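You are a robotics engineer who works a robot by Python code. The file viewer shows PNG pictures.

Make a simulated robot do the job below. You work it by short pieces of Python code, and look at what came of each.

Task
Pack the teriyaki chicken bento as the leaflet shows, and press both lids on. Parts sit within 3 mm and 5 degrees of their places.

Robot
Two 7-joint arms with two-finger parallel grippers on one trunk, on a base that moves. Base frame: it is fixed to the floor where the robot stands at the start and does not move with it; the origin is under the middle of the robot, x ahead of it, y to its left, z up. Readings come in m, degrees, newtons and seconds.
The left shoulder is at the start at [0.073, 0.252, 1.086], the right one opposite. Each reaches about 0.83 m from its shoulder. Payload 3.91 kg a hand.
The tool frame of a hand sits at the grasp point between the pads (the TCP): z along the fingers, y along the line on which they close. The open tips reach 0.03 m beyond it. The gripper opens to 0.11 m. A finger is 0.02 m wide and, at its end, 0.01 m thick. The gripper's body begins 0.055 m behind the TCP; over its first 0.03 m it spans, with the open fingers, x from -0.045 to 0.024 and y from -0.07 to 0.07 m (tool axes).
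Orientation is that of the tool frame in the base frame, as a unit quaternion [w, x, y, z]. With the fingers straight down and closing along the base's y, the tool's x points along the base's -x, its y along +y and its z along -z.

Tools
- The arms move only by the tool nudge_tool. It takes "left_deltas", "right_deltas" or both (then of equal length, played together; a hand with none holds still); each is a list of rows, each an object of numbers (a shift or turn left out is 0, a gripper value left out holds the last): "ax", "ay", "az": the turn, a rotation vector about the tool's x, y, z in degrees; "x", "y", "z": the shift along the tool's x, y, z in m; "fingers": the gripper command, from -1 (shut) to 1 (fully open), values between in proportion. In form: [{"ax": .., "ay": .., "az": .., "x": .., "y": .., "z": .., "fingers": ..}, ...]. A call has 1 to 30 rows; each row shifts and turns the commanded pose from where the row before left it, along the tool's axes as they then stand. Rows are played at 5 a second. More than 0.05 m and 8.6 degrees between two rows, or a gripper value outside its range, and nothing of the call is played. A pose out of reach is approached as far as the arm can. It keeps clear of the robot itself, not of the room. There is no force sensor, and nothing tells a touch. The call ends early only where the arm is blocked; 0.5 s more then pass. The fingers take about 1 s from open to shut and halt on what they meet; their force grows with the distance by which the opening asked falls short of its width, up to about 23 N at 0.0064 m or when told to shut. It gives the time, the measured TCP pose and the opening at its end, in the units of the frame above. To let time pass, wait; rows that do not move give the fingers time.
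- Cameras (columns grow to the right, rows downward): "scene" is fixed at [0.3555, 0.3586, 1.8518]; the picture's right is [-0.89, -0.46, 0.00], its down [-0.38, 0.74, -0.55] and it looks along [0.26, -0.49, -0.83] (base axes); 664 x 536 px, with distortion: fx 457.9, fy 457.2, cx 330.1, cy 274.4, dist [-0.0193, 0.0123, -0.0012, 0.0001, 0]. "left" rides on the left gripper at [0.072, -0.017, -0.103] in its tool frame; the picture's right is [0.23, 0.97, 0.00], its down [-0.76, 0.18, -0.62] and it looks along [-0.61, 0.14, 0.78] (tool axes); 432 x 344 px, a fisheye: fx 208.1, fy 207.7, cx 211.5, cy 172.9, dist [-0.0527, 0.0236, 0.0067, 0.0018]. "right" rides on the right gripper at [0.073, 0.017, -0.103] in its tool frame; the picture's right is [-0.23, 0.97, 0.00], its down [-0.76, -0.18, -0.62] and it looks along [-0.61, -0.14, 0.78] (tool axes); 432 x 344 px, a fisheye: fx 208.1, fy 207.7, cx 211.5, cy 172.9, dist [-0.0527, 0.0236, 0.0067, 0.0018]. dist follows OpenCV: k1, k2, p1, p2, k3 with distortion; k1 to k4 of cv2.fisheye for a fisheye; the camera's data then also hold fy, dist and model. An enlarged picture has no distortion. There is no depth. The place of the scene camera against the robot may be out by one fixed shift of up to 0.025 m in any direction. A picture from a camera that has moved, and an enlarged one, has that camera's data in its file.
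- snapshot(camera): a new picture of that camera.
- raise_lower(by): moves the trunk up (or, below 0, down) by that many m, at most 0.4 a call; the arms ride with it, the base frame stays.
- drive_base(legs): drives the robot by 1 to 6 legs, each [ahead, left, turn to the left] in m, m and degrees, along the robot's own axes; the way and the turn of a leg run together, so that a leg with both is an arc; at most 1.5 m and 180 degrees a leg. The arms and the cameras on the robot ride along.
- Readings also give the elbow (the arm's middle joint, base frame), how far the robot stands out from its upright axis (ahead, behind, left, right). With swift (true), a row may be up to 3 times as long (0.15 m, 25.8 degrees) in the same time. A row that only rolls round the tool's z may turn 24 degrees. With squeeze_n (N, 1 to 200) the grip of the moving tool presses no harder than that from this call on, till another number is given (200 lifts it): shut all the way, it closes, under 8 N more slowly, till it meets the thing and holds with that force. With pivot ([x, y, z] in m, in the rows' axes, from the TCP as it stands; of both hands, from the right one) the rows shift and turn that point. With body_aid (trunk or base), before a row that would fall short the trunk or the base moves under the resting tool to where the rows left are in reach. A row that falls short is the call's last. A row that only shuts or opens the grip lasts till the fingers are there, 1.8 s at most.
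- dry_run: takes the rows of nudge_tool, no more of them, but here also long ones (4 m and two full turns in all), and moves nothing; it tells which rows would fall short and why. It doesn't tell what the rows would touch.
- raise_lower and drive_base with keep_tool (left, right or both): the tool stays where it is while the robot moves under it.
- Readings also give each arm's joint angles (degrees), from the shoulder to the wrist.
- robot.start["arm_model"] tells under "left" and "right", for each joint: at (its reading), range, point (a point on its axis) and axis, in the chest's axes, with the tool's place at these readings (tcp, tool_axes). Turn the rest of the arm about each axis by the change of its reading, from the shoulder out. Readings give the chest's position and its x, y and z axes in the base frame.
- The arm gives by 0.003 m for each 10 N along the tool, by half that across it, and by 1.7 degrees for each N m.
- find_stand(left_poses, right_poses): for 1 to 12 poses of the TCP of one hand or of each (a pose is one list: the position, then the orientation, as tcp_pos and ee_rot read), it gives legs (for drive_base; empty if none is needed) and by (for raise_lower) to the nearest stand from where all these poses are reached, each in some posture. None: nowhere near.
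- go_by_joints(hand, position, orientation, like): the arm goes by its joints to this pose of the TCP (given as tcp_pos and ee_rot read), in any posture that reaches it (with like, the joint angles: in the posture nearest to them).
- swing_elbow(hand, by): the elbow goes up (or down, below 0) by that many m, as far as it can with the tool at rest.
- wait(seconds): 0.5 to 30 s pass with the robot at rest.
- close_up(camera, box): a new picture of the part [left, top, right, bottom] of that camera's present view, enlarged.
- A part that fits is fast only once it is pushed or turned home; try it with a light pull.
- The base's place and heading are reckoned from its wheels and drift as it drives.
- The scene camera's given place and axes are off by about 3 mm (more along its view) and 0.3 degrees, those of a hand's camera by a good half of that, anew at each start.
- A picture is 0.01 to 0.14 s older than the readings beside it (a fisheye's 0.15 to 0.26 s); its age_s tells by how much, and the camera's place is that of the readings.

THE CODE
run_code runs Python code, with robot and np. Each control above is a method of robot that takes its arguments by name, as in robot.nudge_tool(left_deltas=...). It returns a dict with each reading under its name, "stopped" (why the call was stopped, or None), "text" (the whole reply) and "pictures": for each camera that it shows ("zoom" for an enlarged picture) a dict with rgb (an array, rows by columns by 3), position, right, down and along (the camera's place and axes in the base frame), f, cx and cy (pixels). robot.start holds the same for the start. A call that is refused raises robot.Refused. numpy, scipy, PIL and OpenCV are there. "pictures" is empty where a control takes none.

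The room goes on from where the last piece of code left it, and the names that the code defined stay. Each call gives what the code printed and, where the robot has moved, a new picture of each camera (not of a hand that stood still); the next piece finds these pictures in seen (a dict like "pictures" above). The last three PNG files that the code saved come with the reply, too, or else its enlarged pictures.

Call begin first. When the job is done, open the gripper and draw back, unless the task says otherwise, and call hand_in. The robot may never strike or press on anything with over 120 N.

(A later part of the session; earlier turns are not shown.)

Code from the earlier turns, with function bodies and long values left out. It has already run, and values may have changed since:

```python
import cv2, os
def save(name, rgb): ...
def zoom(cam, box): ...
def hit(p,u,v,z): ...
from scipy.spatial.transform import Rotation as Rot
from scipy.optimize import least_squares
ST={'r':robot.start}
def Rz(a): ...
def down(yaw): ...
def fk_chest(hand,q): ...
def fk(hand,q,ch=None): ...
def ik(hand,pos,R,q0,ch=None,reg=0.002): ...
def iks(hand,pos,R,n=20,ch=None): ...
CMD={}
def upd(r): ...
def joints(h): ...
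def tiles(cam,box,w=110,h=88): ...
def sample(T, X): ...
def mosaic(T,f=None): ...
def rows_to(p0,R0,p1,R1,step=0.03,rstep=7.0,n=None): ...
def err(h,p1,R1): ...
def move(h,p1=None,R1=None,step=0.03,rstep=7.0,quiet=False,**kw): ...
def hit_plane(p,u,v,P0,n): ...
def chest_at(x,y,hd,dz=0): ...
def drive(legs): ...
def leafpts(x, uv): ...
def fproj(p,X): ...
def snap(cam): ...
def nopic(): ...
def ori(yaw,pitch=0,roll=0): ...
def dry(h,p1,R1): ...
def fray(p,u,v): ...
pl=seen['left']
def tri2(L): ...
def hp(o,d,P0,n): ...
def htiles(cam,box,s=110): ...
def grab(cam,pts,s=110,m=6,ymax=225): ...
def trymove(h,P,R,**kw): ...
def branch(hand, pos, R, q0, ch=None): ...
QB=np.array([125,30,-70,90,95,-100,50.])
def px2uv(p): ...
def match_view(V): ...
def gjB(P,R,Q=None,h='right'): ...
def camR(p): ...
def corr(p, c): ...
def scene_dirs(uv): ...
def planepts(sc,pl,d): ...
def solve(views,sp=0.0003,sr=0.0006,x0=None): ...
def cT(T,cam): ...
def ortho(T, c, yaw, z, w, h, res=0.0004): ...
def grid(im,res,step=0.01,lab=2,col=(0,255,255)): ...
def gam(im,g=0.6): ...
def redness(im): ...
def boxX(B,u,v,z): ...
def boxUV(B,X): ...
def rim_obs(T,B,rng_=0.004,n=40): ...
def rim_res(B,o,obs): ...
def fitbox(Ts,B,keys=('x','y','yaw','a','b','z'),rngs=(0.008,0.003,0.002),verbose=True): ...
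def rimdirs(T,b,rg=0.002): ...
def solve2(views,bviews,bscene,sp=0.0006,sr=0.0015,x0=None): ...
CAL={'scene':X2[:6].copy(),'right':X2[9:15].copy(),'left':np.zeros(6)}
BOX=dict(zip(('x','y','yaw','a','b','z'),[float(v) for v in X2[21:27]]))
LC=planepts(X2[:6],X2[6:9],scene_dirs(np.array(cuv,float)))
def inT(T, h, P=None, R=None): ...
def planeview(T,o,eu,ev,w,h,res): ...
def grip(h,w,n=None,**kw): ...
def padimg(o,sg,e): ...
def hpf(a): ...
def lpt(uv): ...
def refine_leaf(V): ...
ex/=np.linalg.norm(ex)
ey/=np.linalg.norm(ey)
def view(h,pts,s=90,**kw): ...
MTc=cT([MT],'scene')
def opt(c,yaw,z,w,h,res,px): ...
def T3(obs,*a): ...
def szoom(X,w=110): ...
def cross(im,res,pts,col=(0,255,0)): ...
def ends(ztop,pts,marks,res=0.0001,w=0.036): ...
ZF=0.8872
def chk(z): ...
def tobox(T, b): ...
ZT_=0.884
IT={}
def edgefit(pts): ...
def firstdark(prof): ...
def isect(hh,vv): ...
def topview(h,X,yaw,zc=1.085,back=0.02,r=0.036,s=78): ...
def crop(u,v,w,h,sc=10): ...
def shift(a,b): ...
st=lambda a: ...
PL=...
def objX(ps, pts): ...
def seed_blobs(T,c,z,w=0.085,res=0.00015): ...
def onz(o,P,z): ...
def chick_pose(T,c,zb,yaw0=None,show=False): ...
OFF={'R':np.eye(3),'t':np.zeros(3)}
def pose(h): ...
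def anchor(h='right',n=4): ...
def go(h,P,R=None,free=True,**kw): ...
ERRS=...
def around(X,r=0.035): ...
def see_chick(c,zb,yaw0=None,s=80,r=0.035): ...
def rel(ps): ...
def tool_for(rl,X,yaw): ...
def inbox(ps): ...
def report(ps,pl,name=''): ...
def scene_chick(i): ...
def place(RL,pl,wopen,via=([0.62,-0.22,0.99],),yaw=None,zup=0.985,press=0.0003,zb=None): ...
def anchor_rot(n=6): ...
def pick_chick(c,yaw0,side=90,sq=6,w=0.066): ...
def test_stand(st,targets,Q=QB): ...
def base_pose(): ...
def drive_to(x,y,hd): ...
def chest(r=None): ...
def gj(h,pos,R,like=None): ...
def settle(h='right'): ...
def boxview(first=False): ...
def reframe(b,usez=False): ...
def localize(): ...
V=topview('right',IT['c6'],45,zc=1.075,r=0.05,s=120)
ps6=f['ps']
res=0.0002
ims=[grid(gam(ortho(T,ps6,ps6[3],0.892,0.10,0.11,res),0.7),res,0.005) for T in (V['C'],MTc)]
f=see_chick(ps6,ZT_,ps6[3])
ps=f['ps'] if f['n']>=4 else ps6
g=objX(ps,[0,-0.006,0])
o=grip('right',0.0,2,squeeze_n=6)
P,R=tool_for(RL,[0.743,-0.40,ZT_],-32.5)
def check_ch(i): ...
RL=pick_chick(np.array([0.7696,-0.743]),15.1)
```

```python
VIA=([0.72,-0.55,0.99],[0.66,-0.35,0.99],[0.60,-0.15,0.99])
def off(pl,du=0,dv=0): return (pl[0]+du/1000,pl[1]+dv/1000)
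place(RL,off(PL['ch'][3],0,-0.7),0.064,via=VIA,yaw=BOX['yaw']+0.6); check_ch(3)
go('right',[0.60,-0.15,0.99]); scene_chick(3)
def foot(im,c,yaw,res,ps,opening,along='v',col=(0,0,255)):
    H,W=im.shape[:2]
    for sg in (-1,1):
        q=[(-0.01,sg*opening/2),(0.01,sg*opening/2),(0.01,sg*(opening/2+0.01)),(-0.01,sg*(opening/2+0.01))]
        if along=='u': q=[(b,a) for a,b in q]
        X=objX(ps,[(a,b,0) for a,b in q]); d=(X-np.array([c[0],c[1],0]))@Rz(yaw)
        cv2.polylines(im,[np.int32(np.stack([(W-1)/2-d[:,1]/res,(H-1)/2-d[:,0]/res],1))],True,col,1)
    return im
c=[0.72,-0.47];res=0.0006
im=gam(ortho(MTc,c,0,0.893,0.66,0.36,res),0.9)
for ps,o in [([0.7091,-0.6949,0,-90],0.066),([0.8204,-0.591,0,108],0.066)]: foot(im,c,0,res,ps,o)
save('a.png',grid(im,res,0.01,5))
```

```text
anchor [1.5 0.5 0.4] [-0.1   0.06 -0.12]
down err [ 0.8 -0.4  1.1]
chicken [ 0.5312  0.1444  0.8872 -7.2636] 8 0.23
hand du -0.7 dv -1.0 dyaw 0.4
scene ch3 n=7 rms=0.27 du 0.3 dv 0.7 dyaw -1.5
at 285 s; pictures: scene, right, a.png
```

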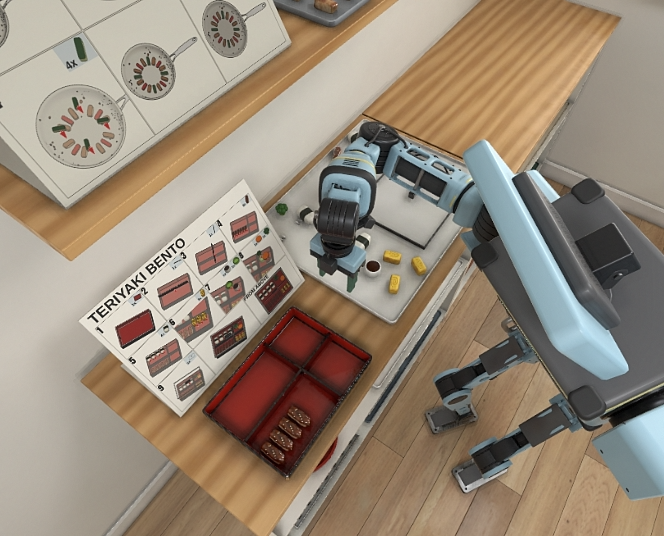

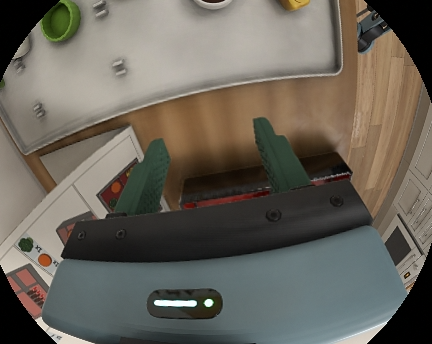

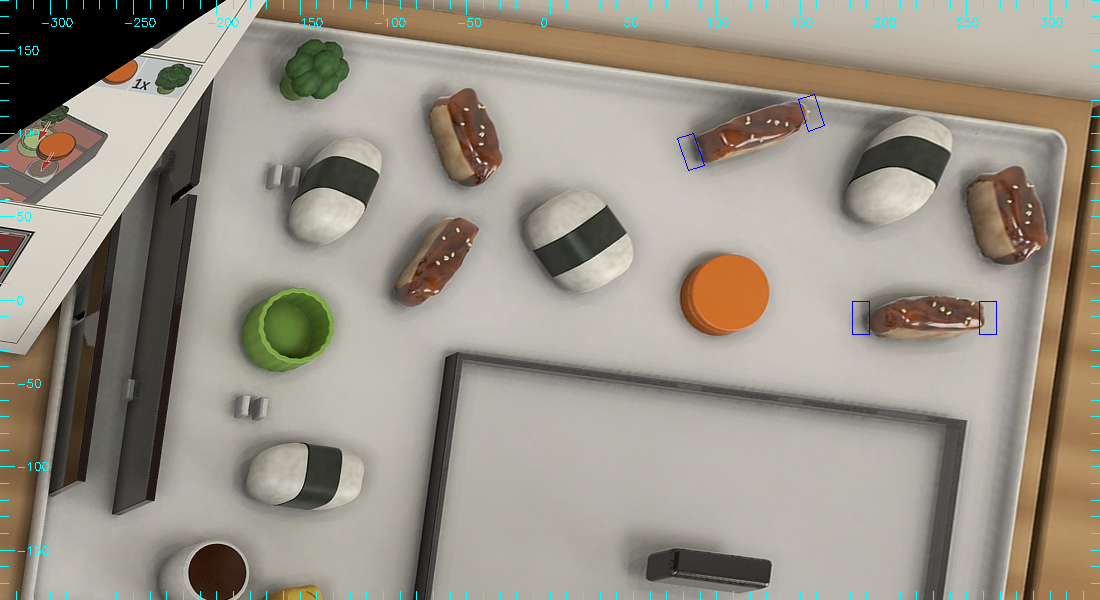

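```python
go('right',[0.66,-0.35,0.99],down(50)); go('right',[0.70,-0.58,0.99],down(10))
RL=pick_chick(np.array([0.7091,-0.6949]),-90)
place(RL,off(PL['ch'][4],0,-0.7),0.064,via=VIA,yaw=BOX['yaw']+0.6); check_ch(4)
go('right',[0.60,-0.15,0.99]); scene_chick(4)
go('right',[0.68,-0.40,0.99],down(90))
V=topview('right',IT['c3'],108,zc=1.07,r=0.05,s=120)
f=chick_pose(V['C'],IT['c3'],ZT_); print(f['ps'],f['n'],f['rms']); ps3=f['ps']
res=0.0002
im=gam(ortho(V['C'],ps3,ps3[3],0.892,0.10,0.11,res),0.7)
g=objX(ps3,[0,0.010,0]); foot(im,ps3,ps3[3],res,[g[0],g[1],0,ps3[3]],0.027,'u')
save('a.png',grid(im,res,0.005))
```

```text
anchor [-1.8 -0.4  0.6] [-0.    0.11 -0.01]
chicken [   0.6934   -0.7061    0.884  -100.186 ] 2 0.45
Traceback (most recent call last):
  File "code63", line 3, in <module>
    RL=pick_chick(np.array([0.7091,-0.6949]),-90)
  File "code56", line 8, in pick_chick
    f=see_chick(c,ZT_,yaw0); ps=f['ps']; assert f['n']>=5 and np.linalg.norm(ps[:2]-c[:2])<0.012
                                                ^^^^^^^^^^^^^^^^^^^^^^^^^^^^^^^^^^^^^^^^^^^^^^^^
AssertionError
at 293 s; pictures: scene, right, 817_zoom.png, 818_zoom.png, 819_zoom.png
```

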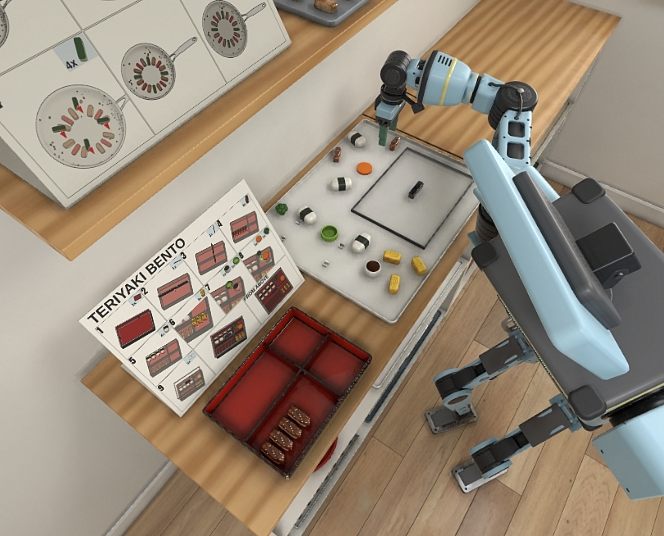

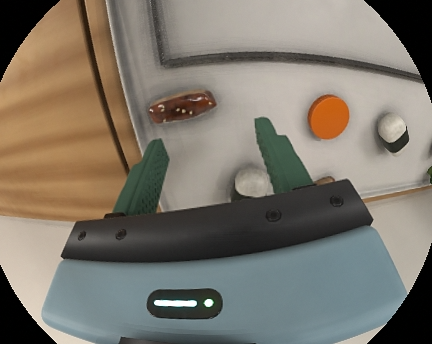

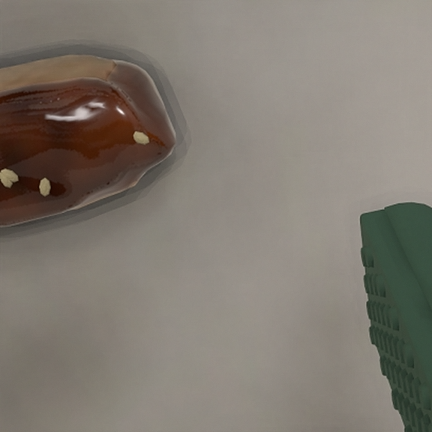

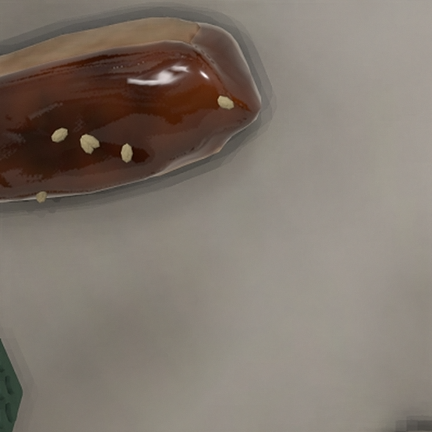

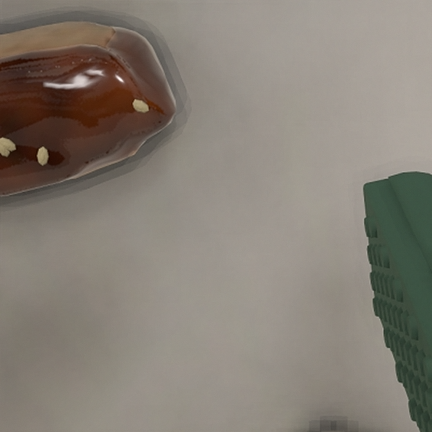

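```python
print(CMD['right'][0],pose('right')[0],joints('right'),ST['r']['robot x, y, heading'])
Tn=szoom([0.71,-0.68,0.9])
c=[0.72,-0.66];res=0.0004
a=ortho(Tn,c,0,0.9,0.24,0.22,res); b=ortho(MTc,c,0,0.9,0.24,0.22,res)
save('a.png',np.hstack([grid(a,res),grid(b,res)]))
```

```text
[ 0.7073 -0.6953  0.9556] [ 0.7073 -0.6959  0.9558] [109.6 130.5 -79.2  88.3  97.2 -92.4   7. ] [0.0863, -0.272, 47.9]
at 293 s; pictures: a.png
```

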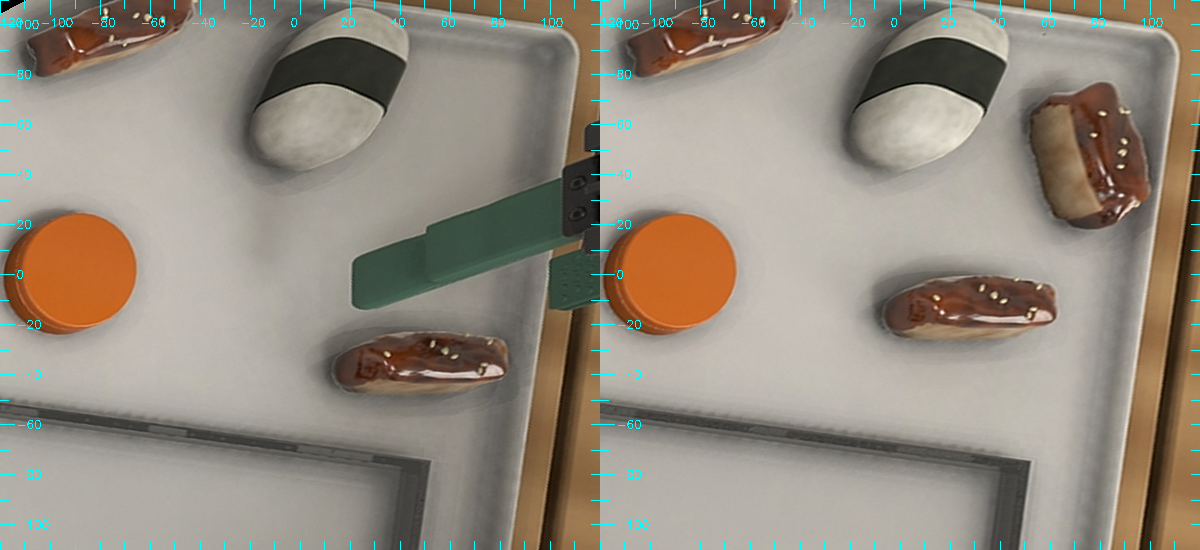

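```python
c=np.array([0.687,-0.714,0.9])
V=topview('right',c,0,zc=1.07,r=0.055,s=130)
f=chick_pose(V['C'],c,ZT_); print(f['ps'],f['n'],f['rms']); ps2=f['ps']
res=0.0002
im=gam(ortho(V['C'],ps2,ps2[3],0.892,0.10,0.13,res),0.7)
foot(im,ps2,ps2[3],res,ps2,0.064); foot(im,ps2,ps2[3],res,ps2,0.028,'u',(255,0,0))
save('a.png',grid(im,res,0.005))
```

```text
[  0.6887  -0.7141   0.884  -90.3993] 8 0.22
at 294 s; pictures: scene, right, a.png
```

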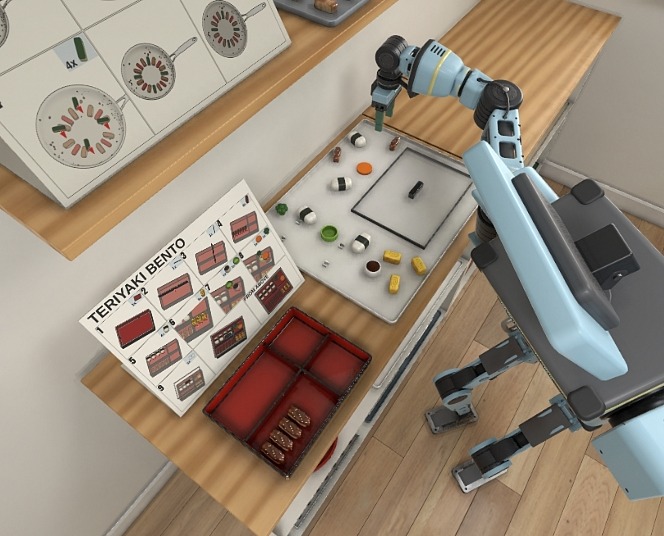

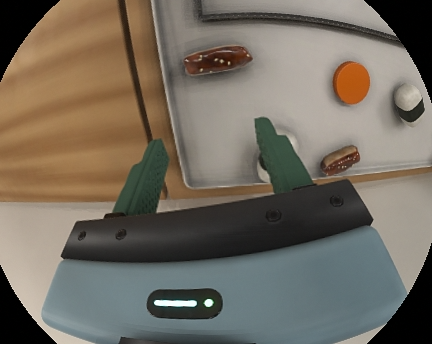

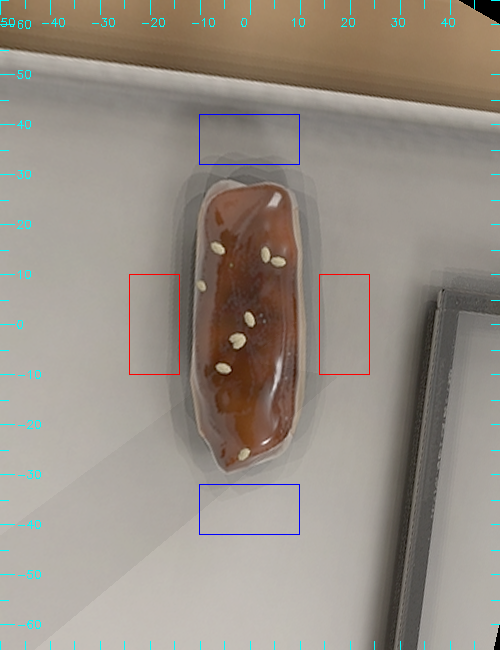

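```python
def stage_chick(ps0,voff=0.0,w=0.029,flip=0,ztcp=0.9175,via=([0.73,-0.55,0.98],),vyaw=None):
    grip('right',w); g=objX(ps0,[0,voff,0])
    go('right',[g[0],g[1],0.975],down(ps0[3]+flip)); ERRS[:]=ERRS[-1:]; go('right',[g[0],g[1],0.955],step=0.01); anchor()
    f=see_chick(ps0,ZT_,ps0[3]); ps=f['ps']; assert f['n']>=4 and np.linalg.norm(ps[:2]-ps0[:2])<0.005
    g=objX(ps,[0,voff,0])
    go('right',[g[0],g[1],0.94],down(ps[3]+flip)); go('right',[g[0],g[1],ztcp],step=0.006); print('err',err('right',*CMD['right'])[0].round(1))
    o=grip('right',0.0,2,squeeze_n=6); print(o); assert 0.017<o<0.024
    RL=rel(ps); go('right',[g[0],g[1],0.98],step=0.012)
    P,R=tool_for(RL,[0.743,-0.40,ZT_],-32.5)
    for v in via: go('right',v,None if vyaw is None else down(vyaw))
    go('right',[P[0],P[1],0.98],R)
    go('right',P+[0,0,0.006],step=0.012); go('right',P,step=0.002,free=False)
    grip('right',0.03,1); go('right',[P[0],P[1],0.98],step=0.012)
stage_chick(ps2,vyaw=-60)
RL=pick_chick(np.array([0.743,-0.40]),-31)
place(RL,off(PL['ch'][4],0,-0.7),0.064,yaw=BOX['yaw']+0.6); check_ch(4)
go('right',[0.60,-0.15,0.99]); scene_chick(4)
go('right',[0.68,-0.40,0.99],down(90))
V=topview('right',IT['c3'],108,zc=1.07,r=0.05,s=120)
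f=chick_pose(V['C'],IT['c3'],ZT_); print(f['ps'],f['n'],f['rms']); ps3=f['ps']
res=0.0002
im=gam(ortho(V['C'],ps3,ps3[3],0.892,0.10,0.11,res),0.7)
g=objX(ps3,[0,0.010,0]); foot(im,ps3,ps3[3],res,[g[0],g[1],0,ps3[3]],0.027,'u')
save('a.png',grid(im,res,0.005))
```

```text
anchor [ 0.2  0.1 -0.1] [-0.08  0.08 -0.12]
chicken [  0.688   -0.7147   0.884  -90.5322] 8 0.37
err [ 0.5 -0.   0.3]
0.0206
anchor [ 0.4 -0.2 -1.1] [-0.01  0.17 -0.  ]
chicken [  0.7434  -0.399    0.884  -30.0076] 6 0.14
opening 0.0572
chicken [  0.7431  -0.3995   0.9275 -30.1695] 7 0.17
anchor [0.5 0.1 1.1] [ 0.    0.   -0.04]
down err [-0.6  0.4  0.2]
chicken [ 0.5273  0.1145  0.8872 -7.2165] 8 0.23
hand du 0.6 dv -0.9 dyaw 0.4
scene ch4 n=7 rms=0.27 du 0.5 dv 0.3 dyaw -1.4
[  0.8219  -0.5888   0.884  107.1754] 7 0.29
at 346 s; pictures: scene, right, a.png
```

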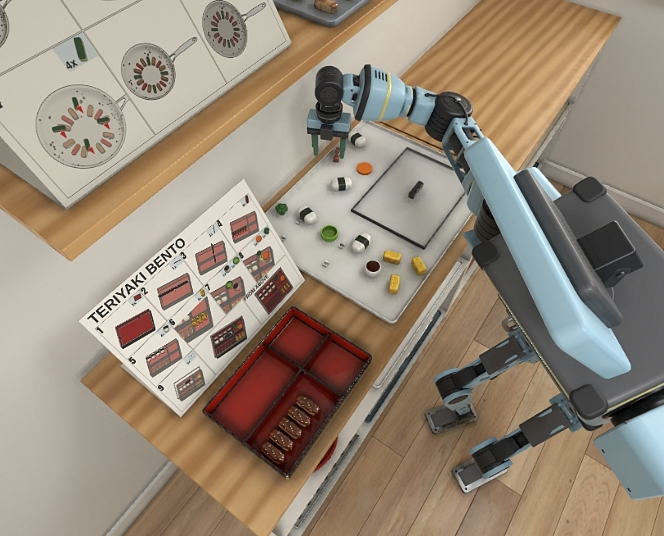

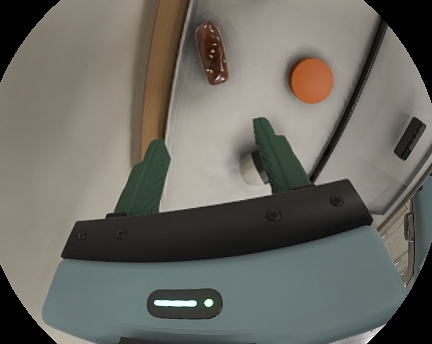

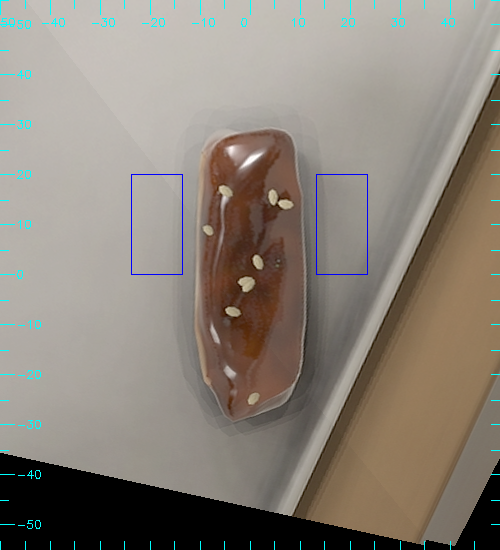

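```python
def toW(p):
    q=dict(p); q['position']=OFF['R']@p['position']+OFF['t']
    for k in ('right','down','along'): q[k]=OFF['R']@p[k]
    return q
go('right',[0.76,-0.52,0.98])
pl2=toW(snap('left'))
zs_=toW(zoom('left',[10,70,190,140]))
save('a.png',np.hstack([cv2.resize(pl['rgb'][60:160,20:300],None,fx=3,fy=3,interpolation=cv2.INTER_CUBIC)])); save('b.png',cv2.resize(pl2['rgb'][60:160,0:280],None,fx=3,fy=3,interpolation=cv2.INTER_CUBIC))
Sc=corr(robot.start['pictures']['scene'],CAL['scene'])
for uv in [(107,536),(178,459)]: print(hit(Sc,*uv,0.0),hit(Sc,*uv,0.08))
for uv in [(81,380),(362,113),(262,535),(507,180)]: print('table',hit(Sc,*uv,0.882))
```

```text
[1.0983 0.6091 0.    ] [1.0658 0.5981 0.08  ]
[1.037  0.2903 0.    ] [1.0072 0.2932 0.08  ]
table [0.9969 0.2886 0.882 ]
table [ 0.8424 -0.8138  0.882 ]
table [0.4913 0.3565 0.882 ]
table [ 0.3397 -0.7332  0.882 ]
at 347 s; pictures: scene, right, a.png, b.png
```

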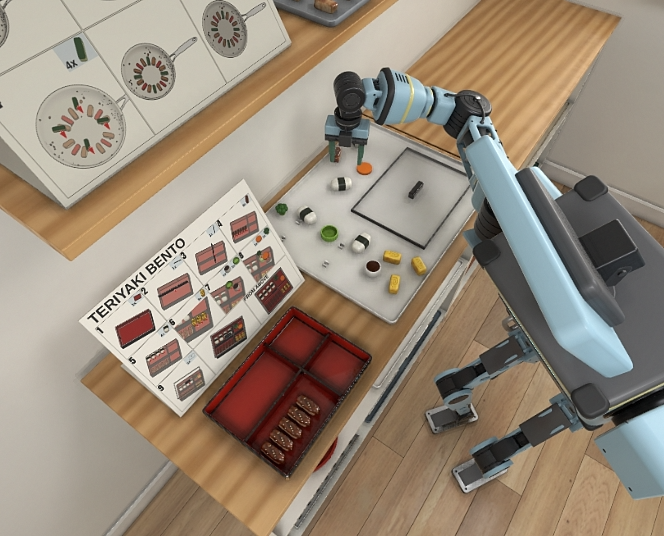

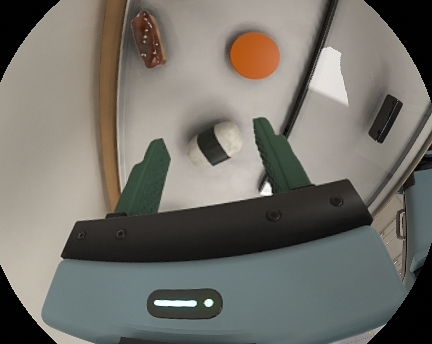

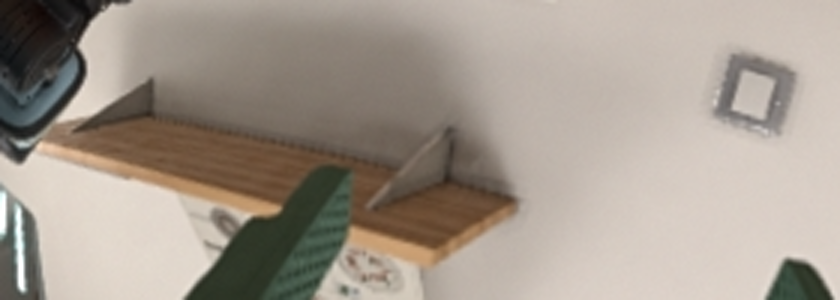

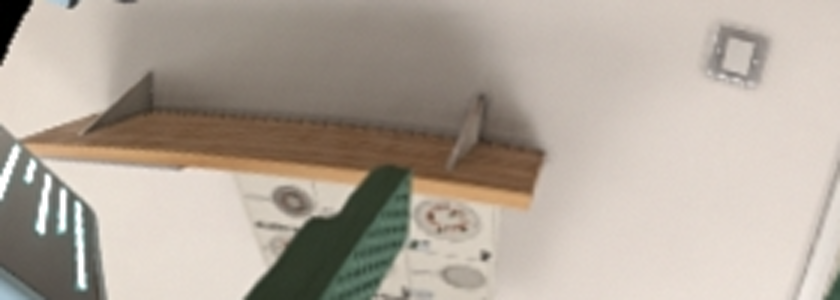

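```python
nW=Rz(-8.0)[:,0]; TBK=np.array([0.9969,0.2886,0.882])
for a,b in [((449,127),(483,93)),((153,78),(153,71)),((516,201),(544,153)),((754,95),(738,56))]:
    X=tri2([(pl['position'],fray(pl,20+(a[0]-1)/3,60+(a[1]-1)/3)),(pl2['position'],fray(pl2,(b[0]-1)/3,60+(b[1]-1)/3))]); print(X,'beyond table back edge',(X-TBK)@nW)
def body_pts(P,R):
    pts=[(x,y,z) for x in (-0.045,0.024) for y in (-0.072,0.072) for z in (-0.055,-0.10)]+[(x,y,z) for x in (0.1,) for y in (-0.01,0.045) for z in (-0.09,-0.14)]+[(0.05*np.cos(a),0.05*np.sin(a),z) for a in np.arange(0,6.28,0.5) for z in (-0.13,-0.23)]
    return np.asarray(P)+np.array(pts)@R.T
def reach_back(P,R): return float(((body_pts(P,R)-TBK)@nW).max())
print('past poses',reach_back([0.819,-0.531,0.97],down(108)),reach_back([0.8333,-0.365,0.985],down(90)),reach_back([0.77,-0.7406,0.92],down(109)))
print('next',reach_back(objX(ps3,[0,0.01,0.035]),down(107)))
```

```text
[0.9612 0.0867 1.3401] beyond table back edge -0.0072605333398274305
[ 0.8786 -0.5611  1.3454] beyond table back edge 0.0010848561627662071
[0.9784 0.199  1.4195] beyond table back edge -0.005858587051970776
[1.0112 0.4559 1.199 ] beyond table back edge -0.009130734085018395
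past poses 0.01313166297422206 0.0035951381138124936 -0.006406627554051287
next 0.01995189334143566
at 347 s; pictures: none, as the robot has not moved
```

```python
def body_pts(P,R):
    pts=[(x,y,z) for x in (-0.026,0.026) for y in (-0.071,0.071) for z in (-0.055,-0.10)]+[(-0.047,y,z) for y in (-0.03,0.03) for z in (-0.055,-0.11)]+[(0.1,y,z) for y in (-0.01,0.045) for z in (-0.09,-0.14)]+[(0.05*np.cos(a),0.05*np.sin(a),z) for a in np.arange(0,6.28,0.5) for z in (-0.13,-0.23)]
    return np.asarray(P)+np.array(pts)@R.T
def leaf_gap(P,R):
    # least distance of the body's points from the leaflet stand (positive = clear)
    X=body_pts(P,R)-LC[3]; n=np.cross(ex,ey); n=n*np.sign(n[2]); a=X@ex; b=X@ey; c=X@n
    return float(np.min(np.maximum.reduce([c,-a,a-0.417,b-0.30])))
_go2=go
def go(h,P,R=None,**kw):
    p0,R0=CMD.get(h) or pose(h); R=R0 if R is None else R; P=np.asarray(P,float); rv=Rot.from_matrix(R0.T@R).as_rotvec()
    for s in np.linspace(0.1,1,10):
        p=p0+(P-p0)*s; Rs=R0@Rot.from_rotvec(rv*s).as_matrix()
        if reach_back(p,Rs)>-0.006: raise RuntimeError(f'wall {reach_back(p,Rs):.3f} at {s:.1f}')
        if leaf_gap(p,Rs)<0.008: raise RuntimeError(f'leaflet {leaf_gap(p,Rs):.3f} at {s:.1f}')
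    return _go2(h,P,R,**kw)
def tipat(X,R): return np.asarray(X)-0.03*R[:,2]
R=ori(ps3[3],-30,-6); X=objX(ps3,[0,0.004,0.0092]); print(reach_back(tipat(X,R),R))
grip('right',0.028)
go('right',tipat(X+[-0.03,0,0.06],R),R); ERRS[:]=ERRS[-1:]
go('right',tipat(X+[0,0,0.03],R),step=0.012); anchor()
f=see_chick(ps3,ZT_,ps3[3]); print(joints('right'))
save('a.png',f['im'])
```

```text
-0.007010183924848421
anchor [-0.1 -0.9 -0.4] [-0.12  0.09 -0.14]
chicken [  0.8217  -0.5898   0.884  108.1415] 8 0.32
[110.7 109.6 -80.3  99.9  63.2 -95.1 -71.3]
at 352 s; pictures: scene, right, a.png
```

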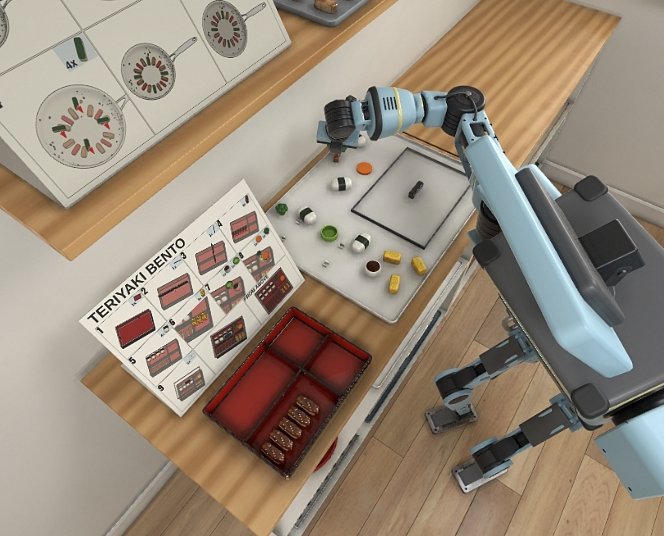

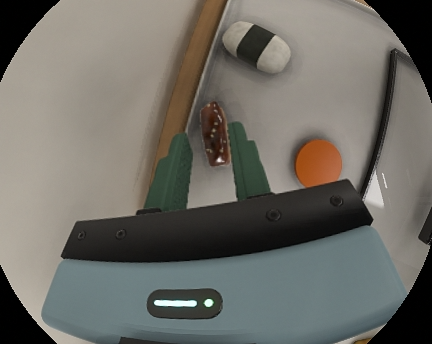

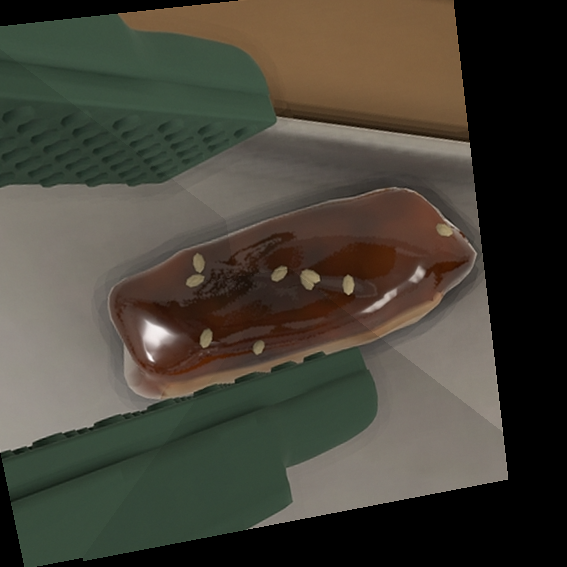

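```python
ps=f['ps']; R=ori(ps[3],-30,-6); X=objX(ps,[0,0.004,0.0092])
go('right',tipat(X+[0,0,0.02],R),R,step=0.01); go('right',tipat(X,R),step=0.005); print(err('right',*CMD['right'])[0].round(1))
o=grip('right',0.0,2,squeeze_n=6); print(o); assert 0.017<o<0.025
RL=rel(ps); P0=CMD['right'][0]
go('right',P0+[-0.003,0,0.012],step=0.005); go('right',P0+[-0.03,0.01,0.06],step=0.012)
P,R=tool_for(RL,[0.743,-0.40,ZT_],-32.5)
go('right',[0.75,-0.48,0.98],Rz(-70)@CMD['right'][1]); go('right',[P[0],P[1],0.98],R)
go('right',P+[0,0,0.006],step=0.012); go('right',P+[0,0,0.0005],step=0.002,free=False)
grip('right',0.03,1); go('right',[P[0],P[1],0.98],step=0.012)
nopic()
```

```text
[-0.4  0.1 -0.1]
0.0199
Traceback (most recent call last):
  File "code70", line 8, in <module>
    go('right',[0.75,-0.48,0.98],Rz(-70)@CMD['right'][1]); go('right',[P[0],P[1],0.98],R)
                                                           ~~^^^^^^^^^^^^^^^^^^^^^^^^^^^^
  File "code69", line 14, in go
    if reach_back(p,Rs)>-0.006: raise RuntimeError(f'wall {reach_back(p,Rs):.3f} at {s:.1f}')
                                ^^^^^^^^^^^^^^^^^^^^^^^^^^^^^^^^^^^^^^^^^^^^^^^^^^^^^^^^^^^^^
RuntimeError: wall 0.001 at 0.3
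at 361 s; pictures: scene, right
```

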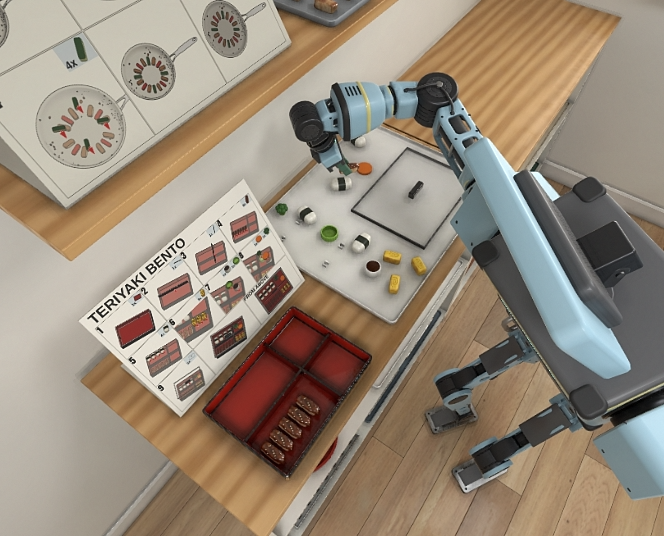

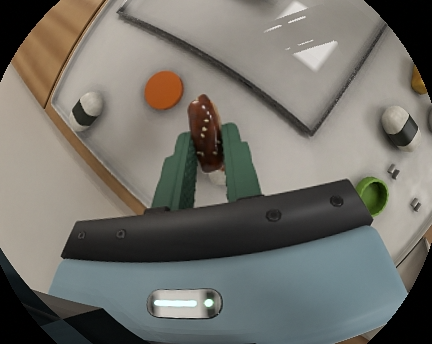

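```python
P,R=tool_for(RL,[0.732,-0.402,ZT_],85)
go('right',[P[0],P[1],0.98],R)
go('right',P+[0,0,0.006],step=0.012); go('right',P+[0,0,0.0005],step=0.002,free=False)
grip('right',0.03,1); go('right',[P[0],P[1],0.98],step=0.012)
go('right',[0.73,-0.40,0.99],down(130))
RL=pick_chick(np.array([0.732,-0.402]),85)
go('right',[0.68,-0.32,0.99],down(120))
place(RL,off(PL['ch'][5],0,-0.7),0.064,yaw=BOX['yaw']+0.6); check_ch(5)
go('right',[0.60,-0.20,0.99])
for i in range(6): scene_chick(i)
def boxpic(z=0.905,res=0.0003):
    T=cT(tiles('scene',[205,305,370,475]),'scene'); b=fitbox([T],BOX,('x','y','yaw'),(0.003,0.002),verbose=False)
    print('box d(mm)',np.round([(b[k]-BOX[k])*1000 for k in 'xy'],2),round(b['yaw']-BOX['yaw'],2))
    return T,gam(ortho(T,boxX(BOX,0,0,0),BOX['yaw'],z,0.32,0.24,res),0.7)
TS,im=boxpic(); save('a.png',im)
```

```text
anchor [-0.2 -0.3 -0.4] [ 0.12  0.22 -0.06]
chicken [ 0.7316 -0.4031  0.884  90.1297] 6 0.28
opening 0.057
chicken [ 0.7306 -0.4031  0.9275 89.2641] 5 0.16
Traceback (most recent call last):
  File "code55", line 18, in place
    go('right',[P[0],P[1],0.99],R); ERRS[:]=ERRS[-1:]
    ~~^^^^^^^^^^^^^^^^^^^^^^^^^^^^
  File "code69", line 16, in go
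    return _go2(h,P,R,**kw)
  File "code54", line 15, in go
    r=_go(h,P,R,**kw)
  File "code24", line 6, in go
    if 'every row is in reach' not in t: raise RuntimeError('unreachable '+t[:300])
                                         ^^^^^^^^^^^^^^^^^^^^^^^^^^^^^^^^^^^^^^^^^^
RuntimeError: unreachable right hand would fall short: row 7, 8 (row 7: joint 2 at its end (1 is at the shoulder); short by 0.025 m and 0.0 degrees; another posture of the arm reaches the last pose; with body_aid the robot looks for a place from which the rows are in reach)
at 383 s; pictures: scene, right, 975_zoom.png, 985_zoom.png, 986_zoom.png
```

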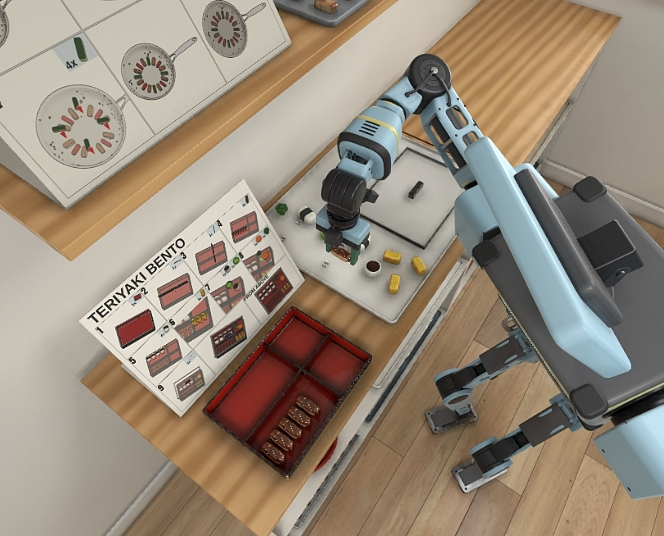

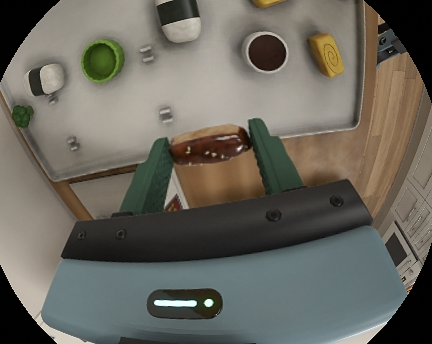

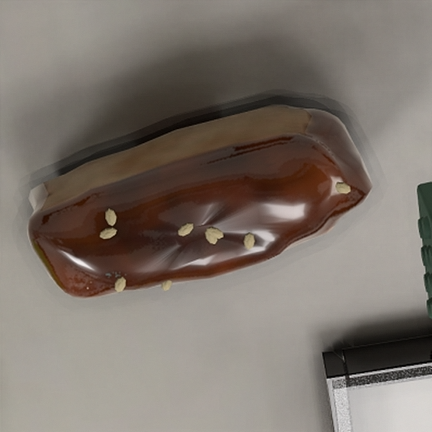

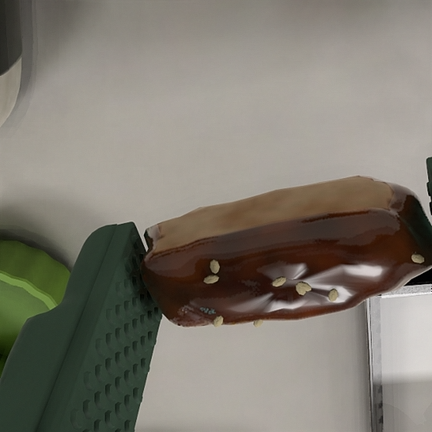

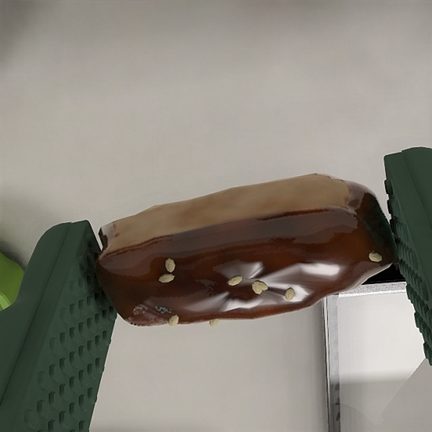

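```python
print(joints('right'))
go('right',[0.62,-0.24,1.04])
def toB(P=None,R=None):
    P0,R0=CMD['right']; P=P0 if P is None else np.array(P); R=R0 if R is None else R
    Q=QB.copy(); Q[6]=joints('right')[6]; q,m,e,el=branch('right',P,R,Q); print('plan',q.round(0),round(m),round(e,3)); assert e<0.1 and q[0]>95
    gj('right',P,R,q); print('got',joints('right'))
toB()
P0=CMD['right'][0]; f2=see_chick(P0+CMD['right'][1]@RL['t'],P0[2]-0.0325,BOX['yaw'],s=110); print(CMD['right'][1].T@(f2['ps'][:3]-P0),RL['t'])
place(RL,off(PL['ch'][5],0,-0.7),0.064,via=([0.60,-0.15,1.0],),yaw=BOX['yaw']+0.6); check_ch(5)
go('right',[0.60,-0.20,0.99])
for i in range(6): scene_chick(i)
def boxpic(z=0.905,res=0.0003):
    T=cT(tiles('scene',[205,305,370,475]),'scene'); b=fitbox([T],BOX,('x','y','yaw'),(0.003,0.002),verbose=False)
    print('box d(mm)',np.round([(b[k]-BOX[k])*1000 for k in 'xy'],2),round(b['yaw']-BOX['yaw'],2))
    return T,gam(ortho(T,boxX(BOX,0,0,0),BOX['yaw'],z,0.32,0.24,res),0.7)
TS,im=boxpic(); save('a.png',im)
```

```text
[ 15.2 118.7  18.4 124.4 114.  -75.7   4.2]
plan [ 141.   79.  -85.  123.  108. -109.   12.] 6 0.0
got [ 127.3   78.5  -71.1  123.1  106.  -110.6   12.2]
chicken [ 0.6201 -0.2391  1.0075 -6.7786] 7 0.15
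[-0.0009 -0.      0.0325] [-0.0005  0.      0.0325]
anchor [ 1.   0.4 -0. ] [-0.06 -0.05 -0.14]
down err [-0.2  1.   1. ]
chicken [ 0.5232  0.0867  0.8872 -8.2434] 7 0.28
hand du -0.2 dv -1.3 dyaw -0.6
scene ch0 n=7 rms=0.27 du 0.4 dv -0.4 dyaw -1.9
scene ch1 n=7 rms=0.26 du 0.6 dv 1.1 dyaw -1.4
scene ch2 n=7 rms=0.27 du 0.3 dv 1.0 dyaw -1.6
scene ch3 n=7 rms=0.27 du 0.3 dv 0.7 dyaw -1.5
scene ch4 n=7 rms=0.27 du 0.5 dv 0.3 dyaw -1.4
scene ch5 n=7 rms=0.26 du -0.4 dv -0.5 dyaw -1.2
box d(mm) [0.01 0.02] 0.0
at 403 s; pictures: scene, right, a.png
```

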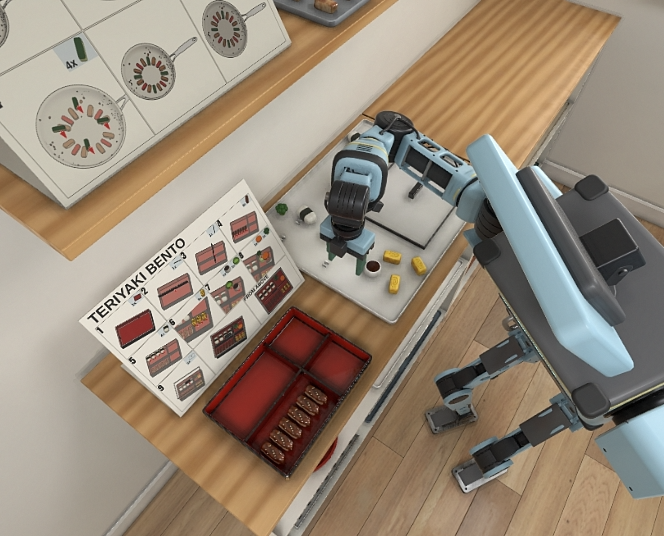

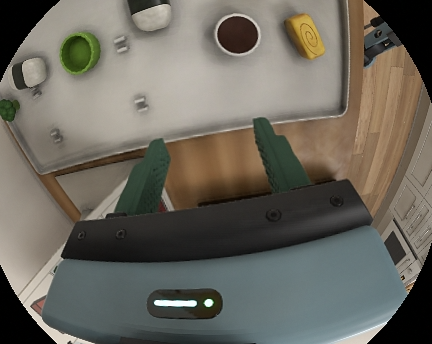

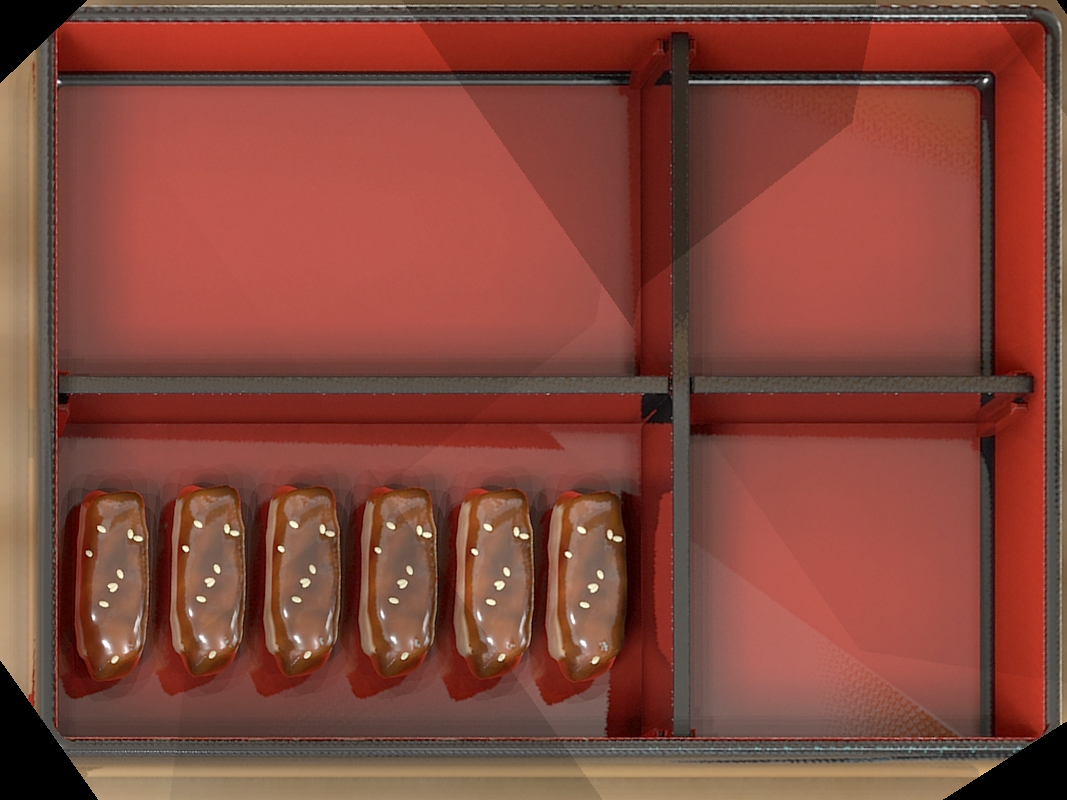

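```python
go('right',[0.68,-0.36,0.99],down(90))
V1=topview('right',IT['r2'],120,zc=1.085,back=0.005,r=0.04,s=100)
go('right',[IT['r2'][0],IT['r2'][1],0.965],down(125)); V2=view('right',around(IT['r2'],0.04),110,m=0)
go('right',[IT['r2'][0],IT['r2'][1],0.965],down(35)); V3=view('right',around(IT['r2'],0.04),110,m=0)
res=0.0002
ims=[grid(ortho(T,IT['r2'],35,0.899,0.09,0.09,res),res,0.005) for T in (V1['C'],V2['C'],V3['C'],MTc)]
save('a.png',np.vstack([np.hstack(ims[:2]),np.hstack(ims[2:])]))
```

```text
at 412 s; pictures: scene, right, a.png
```

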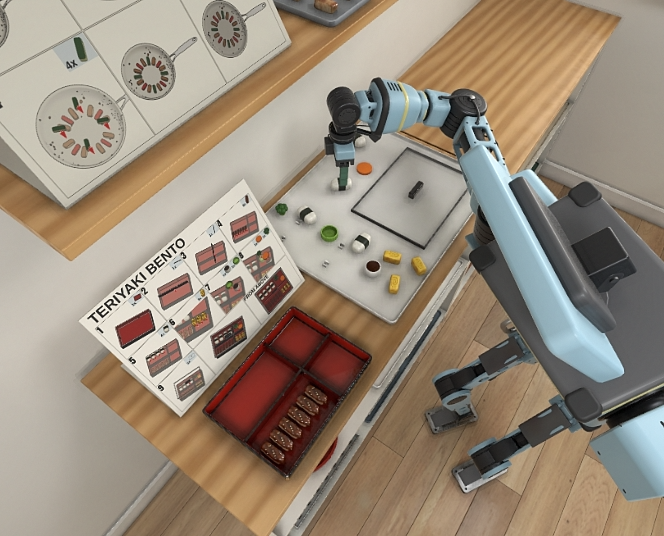

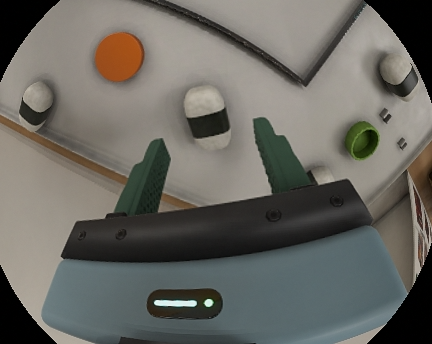

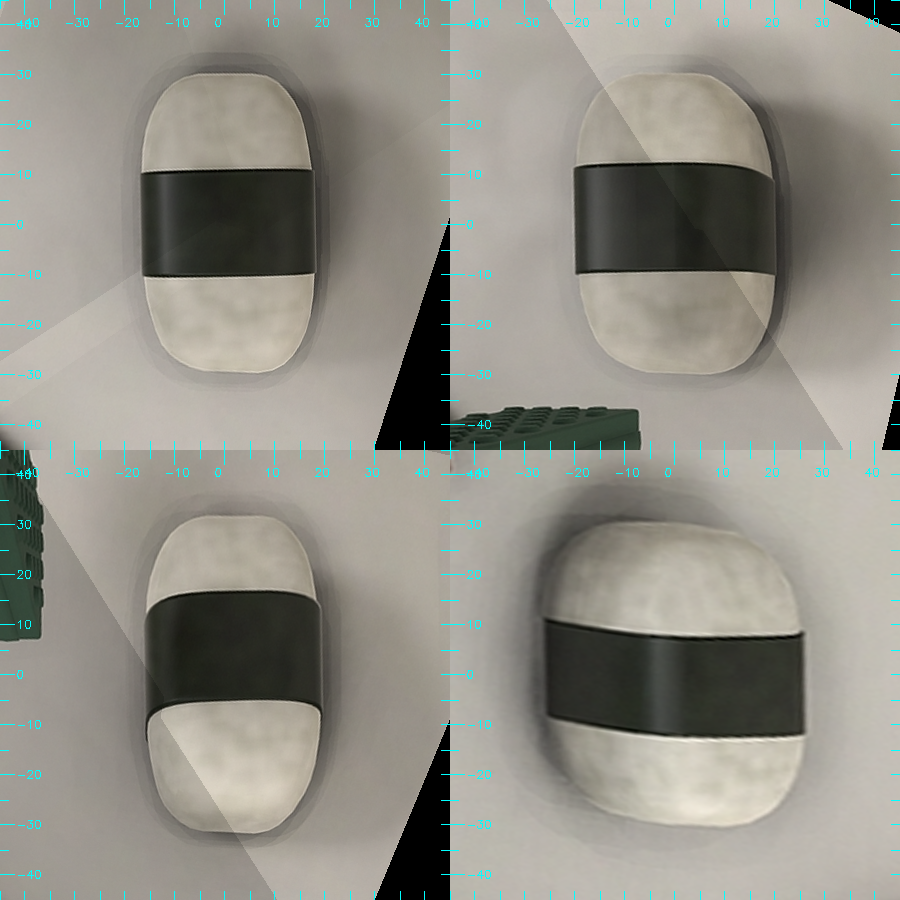

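```python
from scipy.ndimage import distance_transform_edt, map_coordinates
def sdf_of(mask,res): return (distance_transform_edt(~mask)-distance_transform_edt(mask)+np.where(mask,0.5,-0.5))*res
def band_mask(T,c,z,w=0.09,res=0.0002):
    im=ortho(T,c,0,z,w,w,res); f=cv2.GaussianBlur(im,(0,0),1).astype(float); L=f[...,1]; H=L.shape[0]
    br=np.percentile(L[H//4:-H//4,H//4:-H//4],90)
    m=(L<0.52*br)&(f[...,0]<f[...,1]*1.12+3)&(f[...,1]<f[...,0]*1.3+3)&(im.sum(-1)>0)
    m=cv2.morphologyEx(m.astype(np.uint8),cv2.MORPH_OPEN,np.ones((9,9),np.uint8)); m=cv2.morphologyEx(m,cv2.MORPH_CLOSE,np.ones((15,15),np.uint8))
    n,lab,stt,cen=cv2.connectedComponentsWithStats(m); k=1+np.argmin([np.linalg.norm(cen[i]-H/2)+(1e4 if stt[i,4]*(res*1000)**2<300 else 0) for i in range(1,n)])
    return lab==k,im
RM=dict(a=0.0173,c=0.015,n=3.0,hw=0.0101)
def band_pts(ps,o,M):
    t=np.linspace(0,2*np.pi,360,endpoint=False); e=2/M['n']
    u=M['a']*np.sign(np.cos(t))*np.abs(np.cos(t))**e; h=M['c']*np.sign(np.sin(t))*np.abs(np.sin(t))**e
    d=(o-np.array(ps[:3]))@Rz(ps[3]); ou,oh=-d[1],d[2]-M['c']
    ang=np.arctan2(u-ou,oh-h); i0,i1=ang.argmin(),ang.argmax()
    nu=np.sign(u)*np.abs(u/M['a'])**(M['n']-1)/M['a']; nh=np.sign(h)*np.abs(h/M['c'])**(M['n']-1)/M['c']
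    vis=(nu*(ou-u)+nh*(oh-h))>0; a=ang[vis]; k=np.argsort(a); aa=ang[i0]+(ang[i1]-ang[i0])*np.linspace(0.1,0.9,24)
    ur=np.interp(aa,a[k],u[vis][k]); hr=np.interp(aa,a[k],h[vis][k])
    P=[(x,s*M['hw'],y+M['c']) for s in (-1,1) for x,y in zip(ur,hr)]+[(u[i],v,h[i]+M['c']) for i in (i0,i1) for v in np.linspace(-0.005,0.005,10)]
    return objX(ps,P)
def topx(X,c,w,res):
    W=int(round(w/res)); return np.stack([(W-1)/2-(X[...,0]-c[0])/res,(W-1)/2-(X[...,1]-c[1])/res],0)
def band_res(ps,D,M): return map_coordinates(D['sdf'],topx(onz(D['o'],band_pts(ps,D['o'],M),D['z']),D['c'],0.09,0.0002),order=1,mode='nearest')*1000
def band_data(T,c,zb):
    z=zb+0.02; m,im=band_mask(T,c,z); return dict(sdf=sdf_of(m,0.0002),o=T[0]['position'],z=z,c=np.array(c[:2]),im=im,m=m)
Ds=[band_data(T,IT['r2'],ZT_) for T in (V1['C'],V2['C'],V3['C'],MTc)]
def f(x):
    M=dict(a=x[3],c=x[4],n=x[5],hw=x[6]); return np.concatenate([band_res([x[0]+x[7+2*i],x[1]+x[8+2*i],ZT_,x[2]],D,M) for i,D in enumerate(Ds)]+[x[7:]/0.0006*0.5])
s=least_squares(f,[*IT['r2'][:2],35,0.0173,0.015,3,0.0101]+[0]*8,x_scale=[1e-3,1e-3,1,1e-3,1e-3,.3,1e-3]+[1e-3]*8,diff_step=None,loss='soft_l1',f_scale=0.3,jac='3-point')
print(s.x.round(5),s.fun.std()); RM=dict(a=s.x[3],c=s.x[4],n=s.x[5],hw=s.x[6])
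def rice_pose(T,c,zb,yaw0):
    D=band_data(T,c,zb); best=None
    for y0 in (yaw0-10,yaw0,yaw0+10):
        ys,xs=np.nonzero(D['m']); cc=onz(D['o'],opt(c,0,D['z'],0.09,0.09,0.0002,(xs.mean(),ys.mean())),zb+0.024)
        s=least_squares(lambda x:band_res([cc[0]+x[0]/1000,cc[1]+x[1]/1000,zb,y0+x[2]],D,RM),[0.01,0.01,0.01],loss='soft_l1',f_scale=0.3,diff_step=None,jac=lambda x:np.stack([(band_res([cc[0]+(x[0]+d[0])/1000,cc[1]+(x[1]+d[1])/1000,zb,y0+x[2]+d[2]],D,RM)-band_res([cc[0]+(x[0]-d[0])/1000,cc[1]+(x[1]-d[1])/1000,zb,y0+x[2]-d[2]],D,RM))/0.4 for d in np.eye(3)*0.2],1))
        if best is None or s.cost<best[0]: best=(s.cost,np.array([cc[0]+s.x[0]/1000,cc[1]+s.x[1]/1000,zb,y0+s.x[2]]),s.fun)
    return dict(ps=best[1],rms=round(float(np.sqrt((best[2]**2).mean())),2),im=D['im'],m=D['m'])
for T in (V1['C'],V2['C'],V3['C'],MTc): g=rice_pose(T,IT['r2'],ZT_,35); print(g['ps'],g['rms'])
RP={}
for k,y in (('r1',-25),('r3',-25),('r4',82)): g=rice_pose(MTc,IT[k],ZT_,y); RP[k]=g['ps']; print(k,g['ps'],g['rms'],'to wall',(g['ps'][:3]-TBK)@nW)
```

```text
[ 0.7535 -0.4848 35.4361  0.0188  0.0151  3.5071  0.0099  0.001   0.0002  0.0006 -0.0005 -0.0005 -0.0003 -0.0018  0.0041] 0.7410086368687645
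[ 0.7545 -0.4846  0.884  36.4798] 0.42
[ 0.7543 -0.4854  0.884  35.112 ] 1.24
[ 0.753  -0.4851  0.884  35.338 ] 0.37
[ 0.7515 -0.4808  0.884  34.446 ] 0.34
r1 [  0.7951  -0.6711   0.884  -19.1716] 1.86 to wall -0.06627042672187052
r3 [  0.7831  -0.3357   0.884  -20.5143] 1.53 to wall -0.12485304180553415
r4 [ 0.6134 -0.319   0.884  81.0476] 1.1 to wall -0.29525300574634233
at 412 s; pictures: none, as the robot has not moved
```

```python
def ov(D):
    im=D['im'].copy(); cs_,_=cv2.findContours(D['m'].astype(np.uint8),cv2.RETR_EXTERNAL,cv2.CHAIN_APPROX_NONE); cv2.drawContours(im,cs_,-1,(255,0,0),1); return im
save('a.png',np.hstack([ov(D)[60:-60,60:-60] for D in Ds]))
```

```text
at 412 s; pictures: a.png
```

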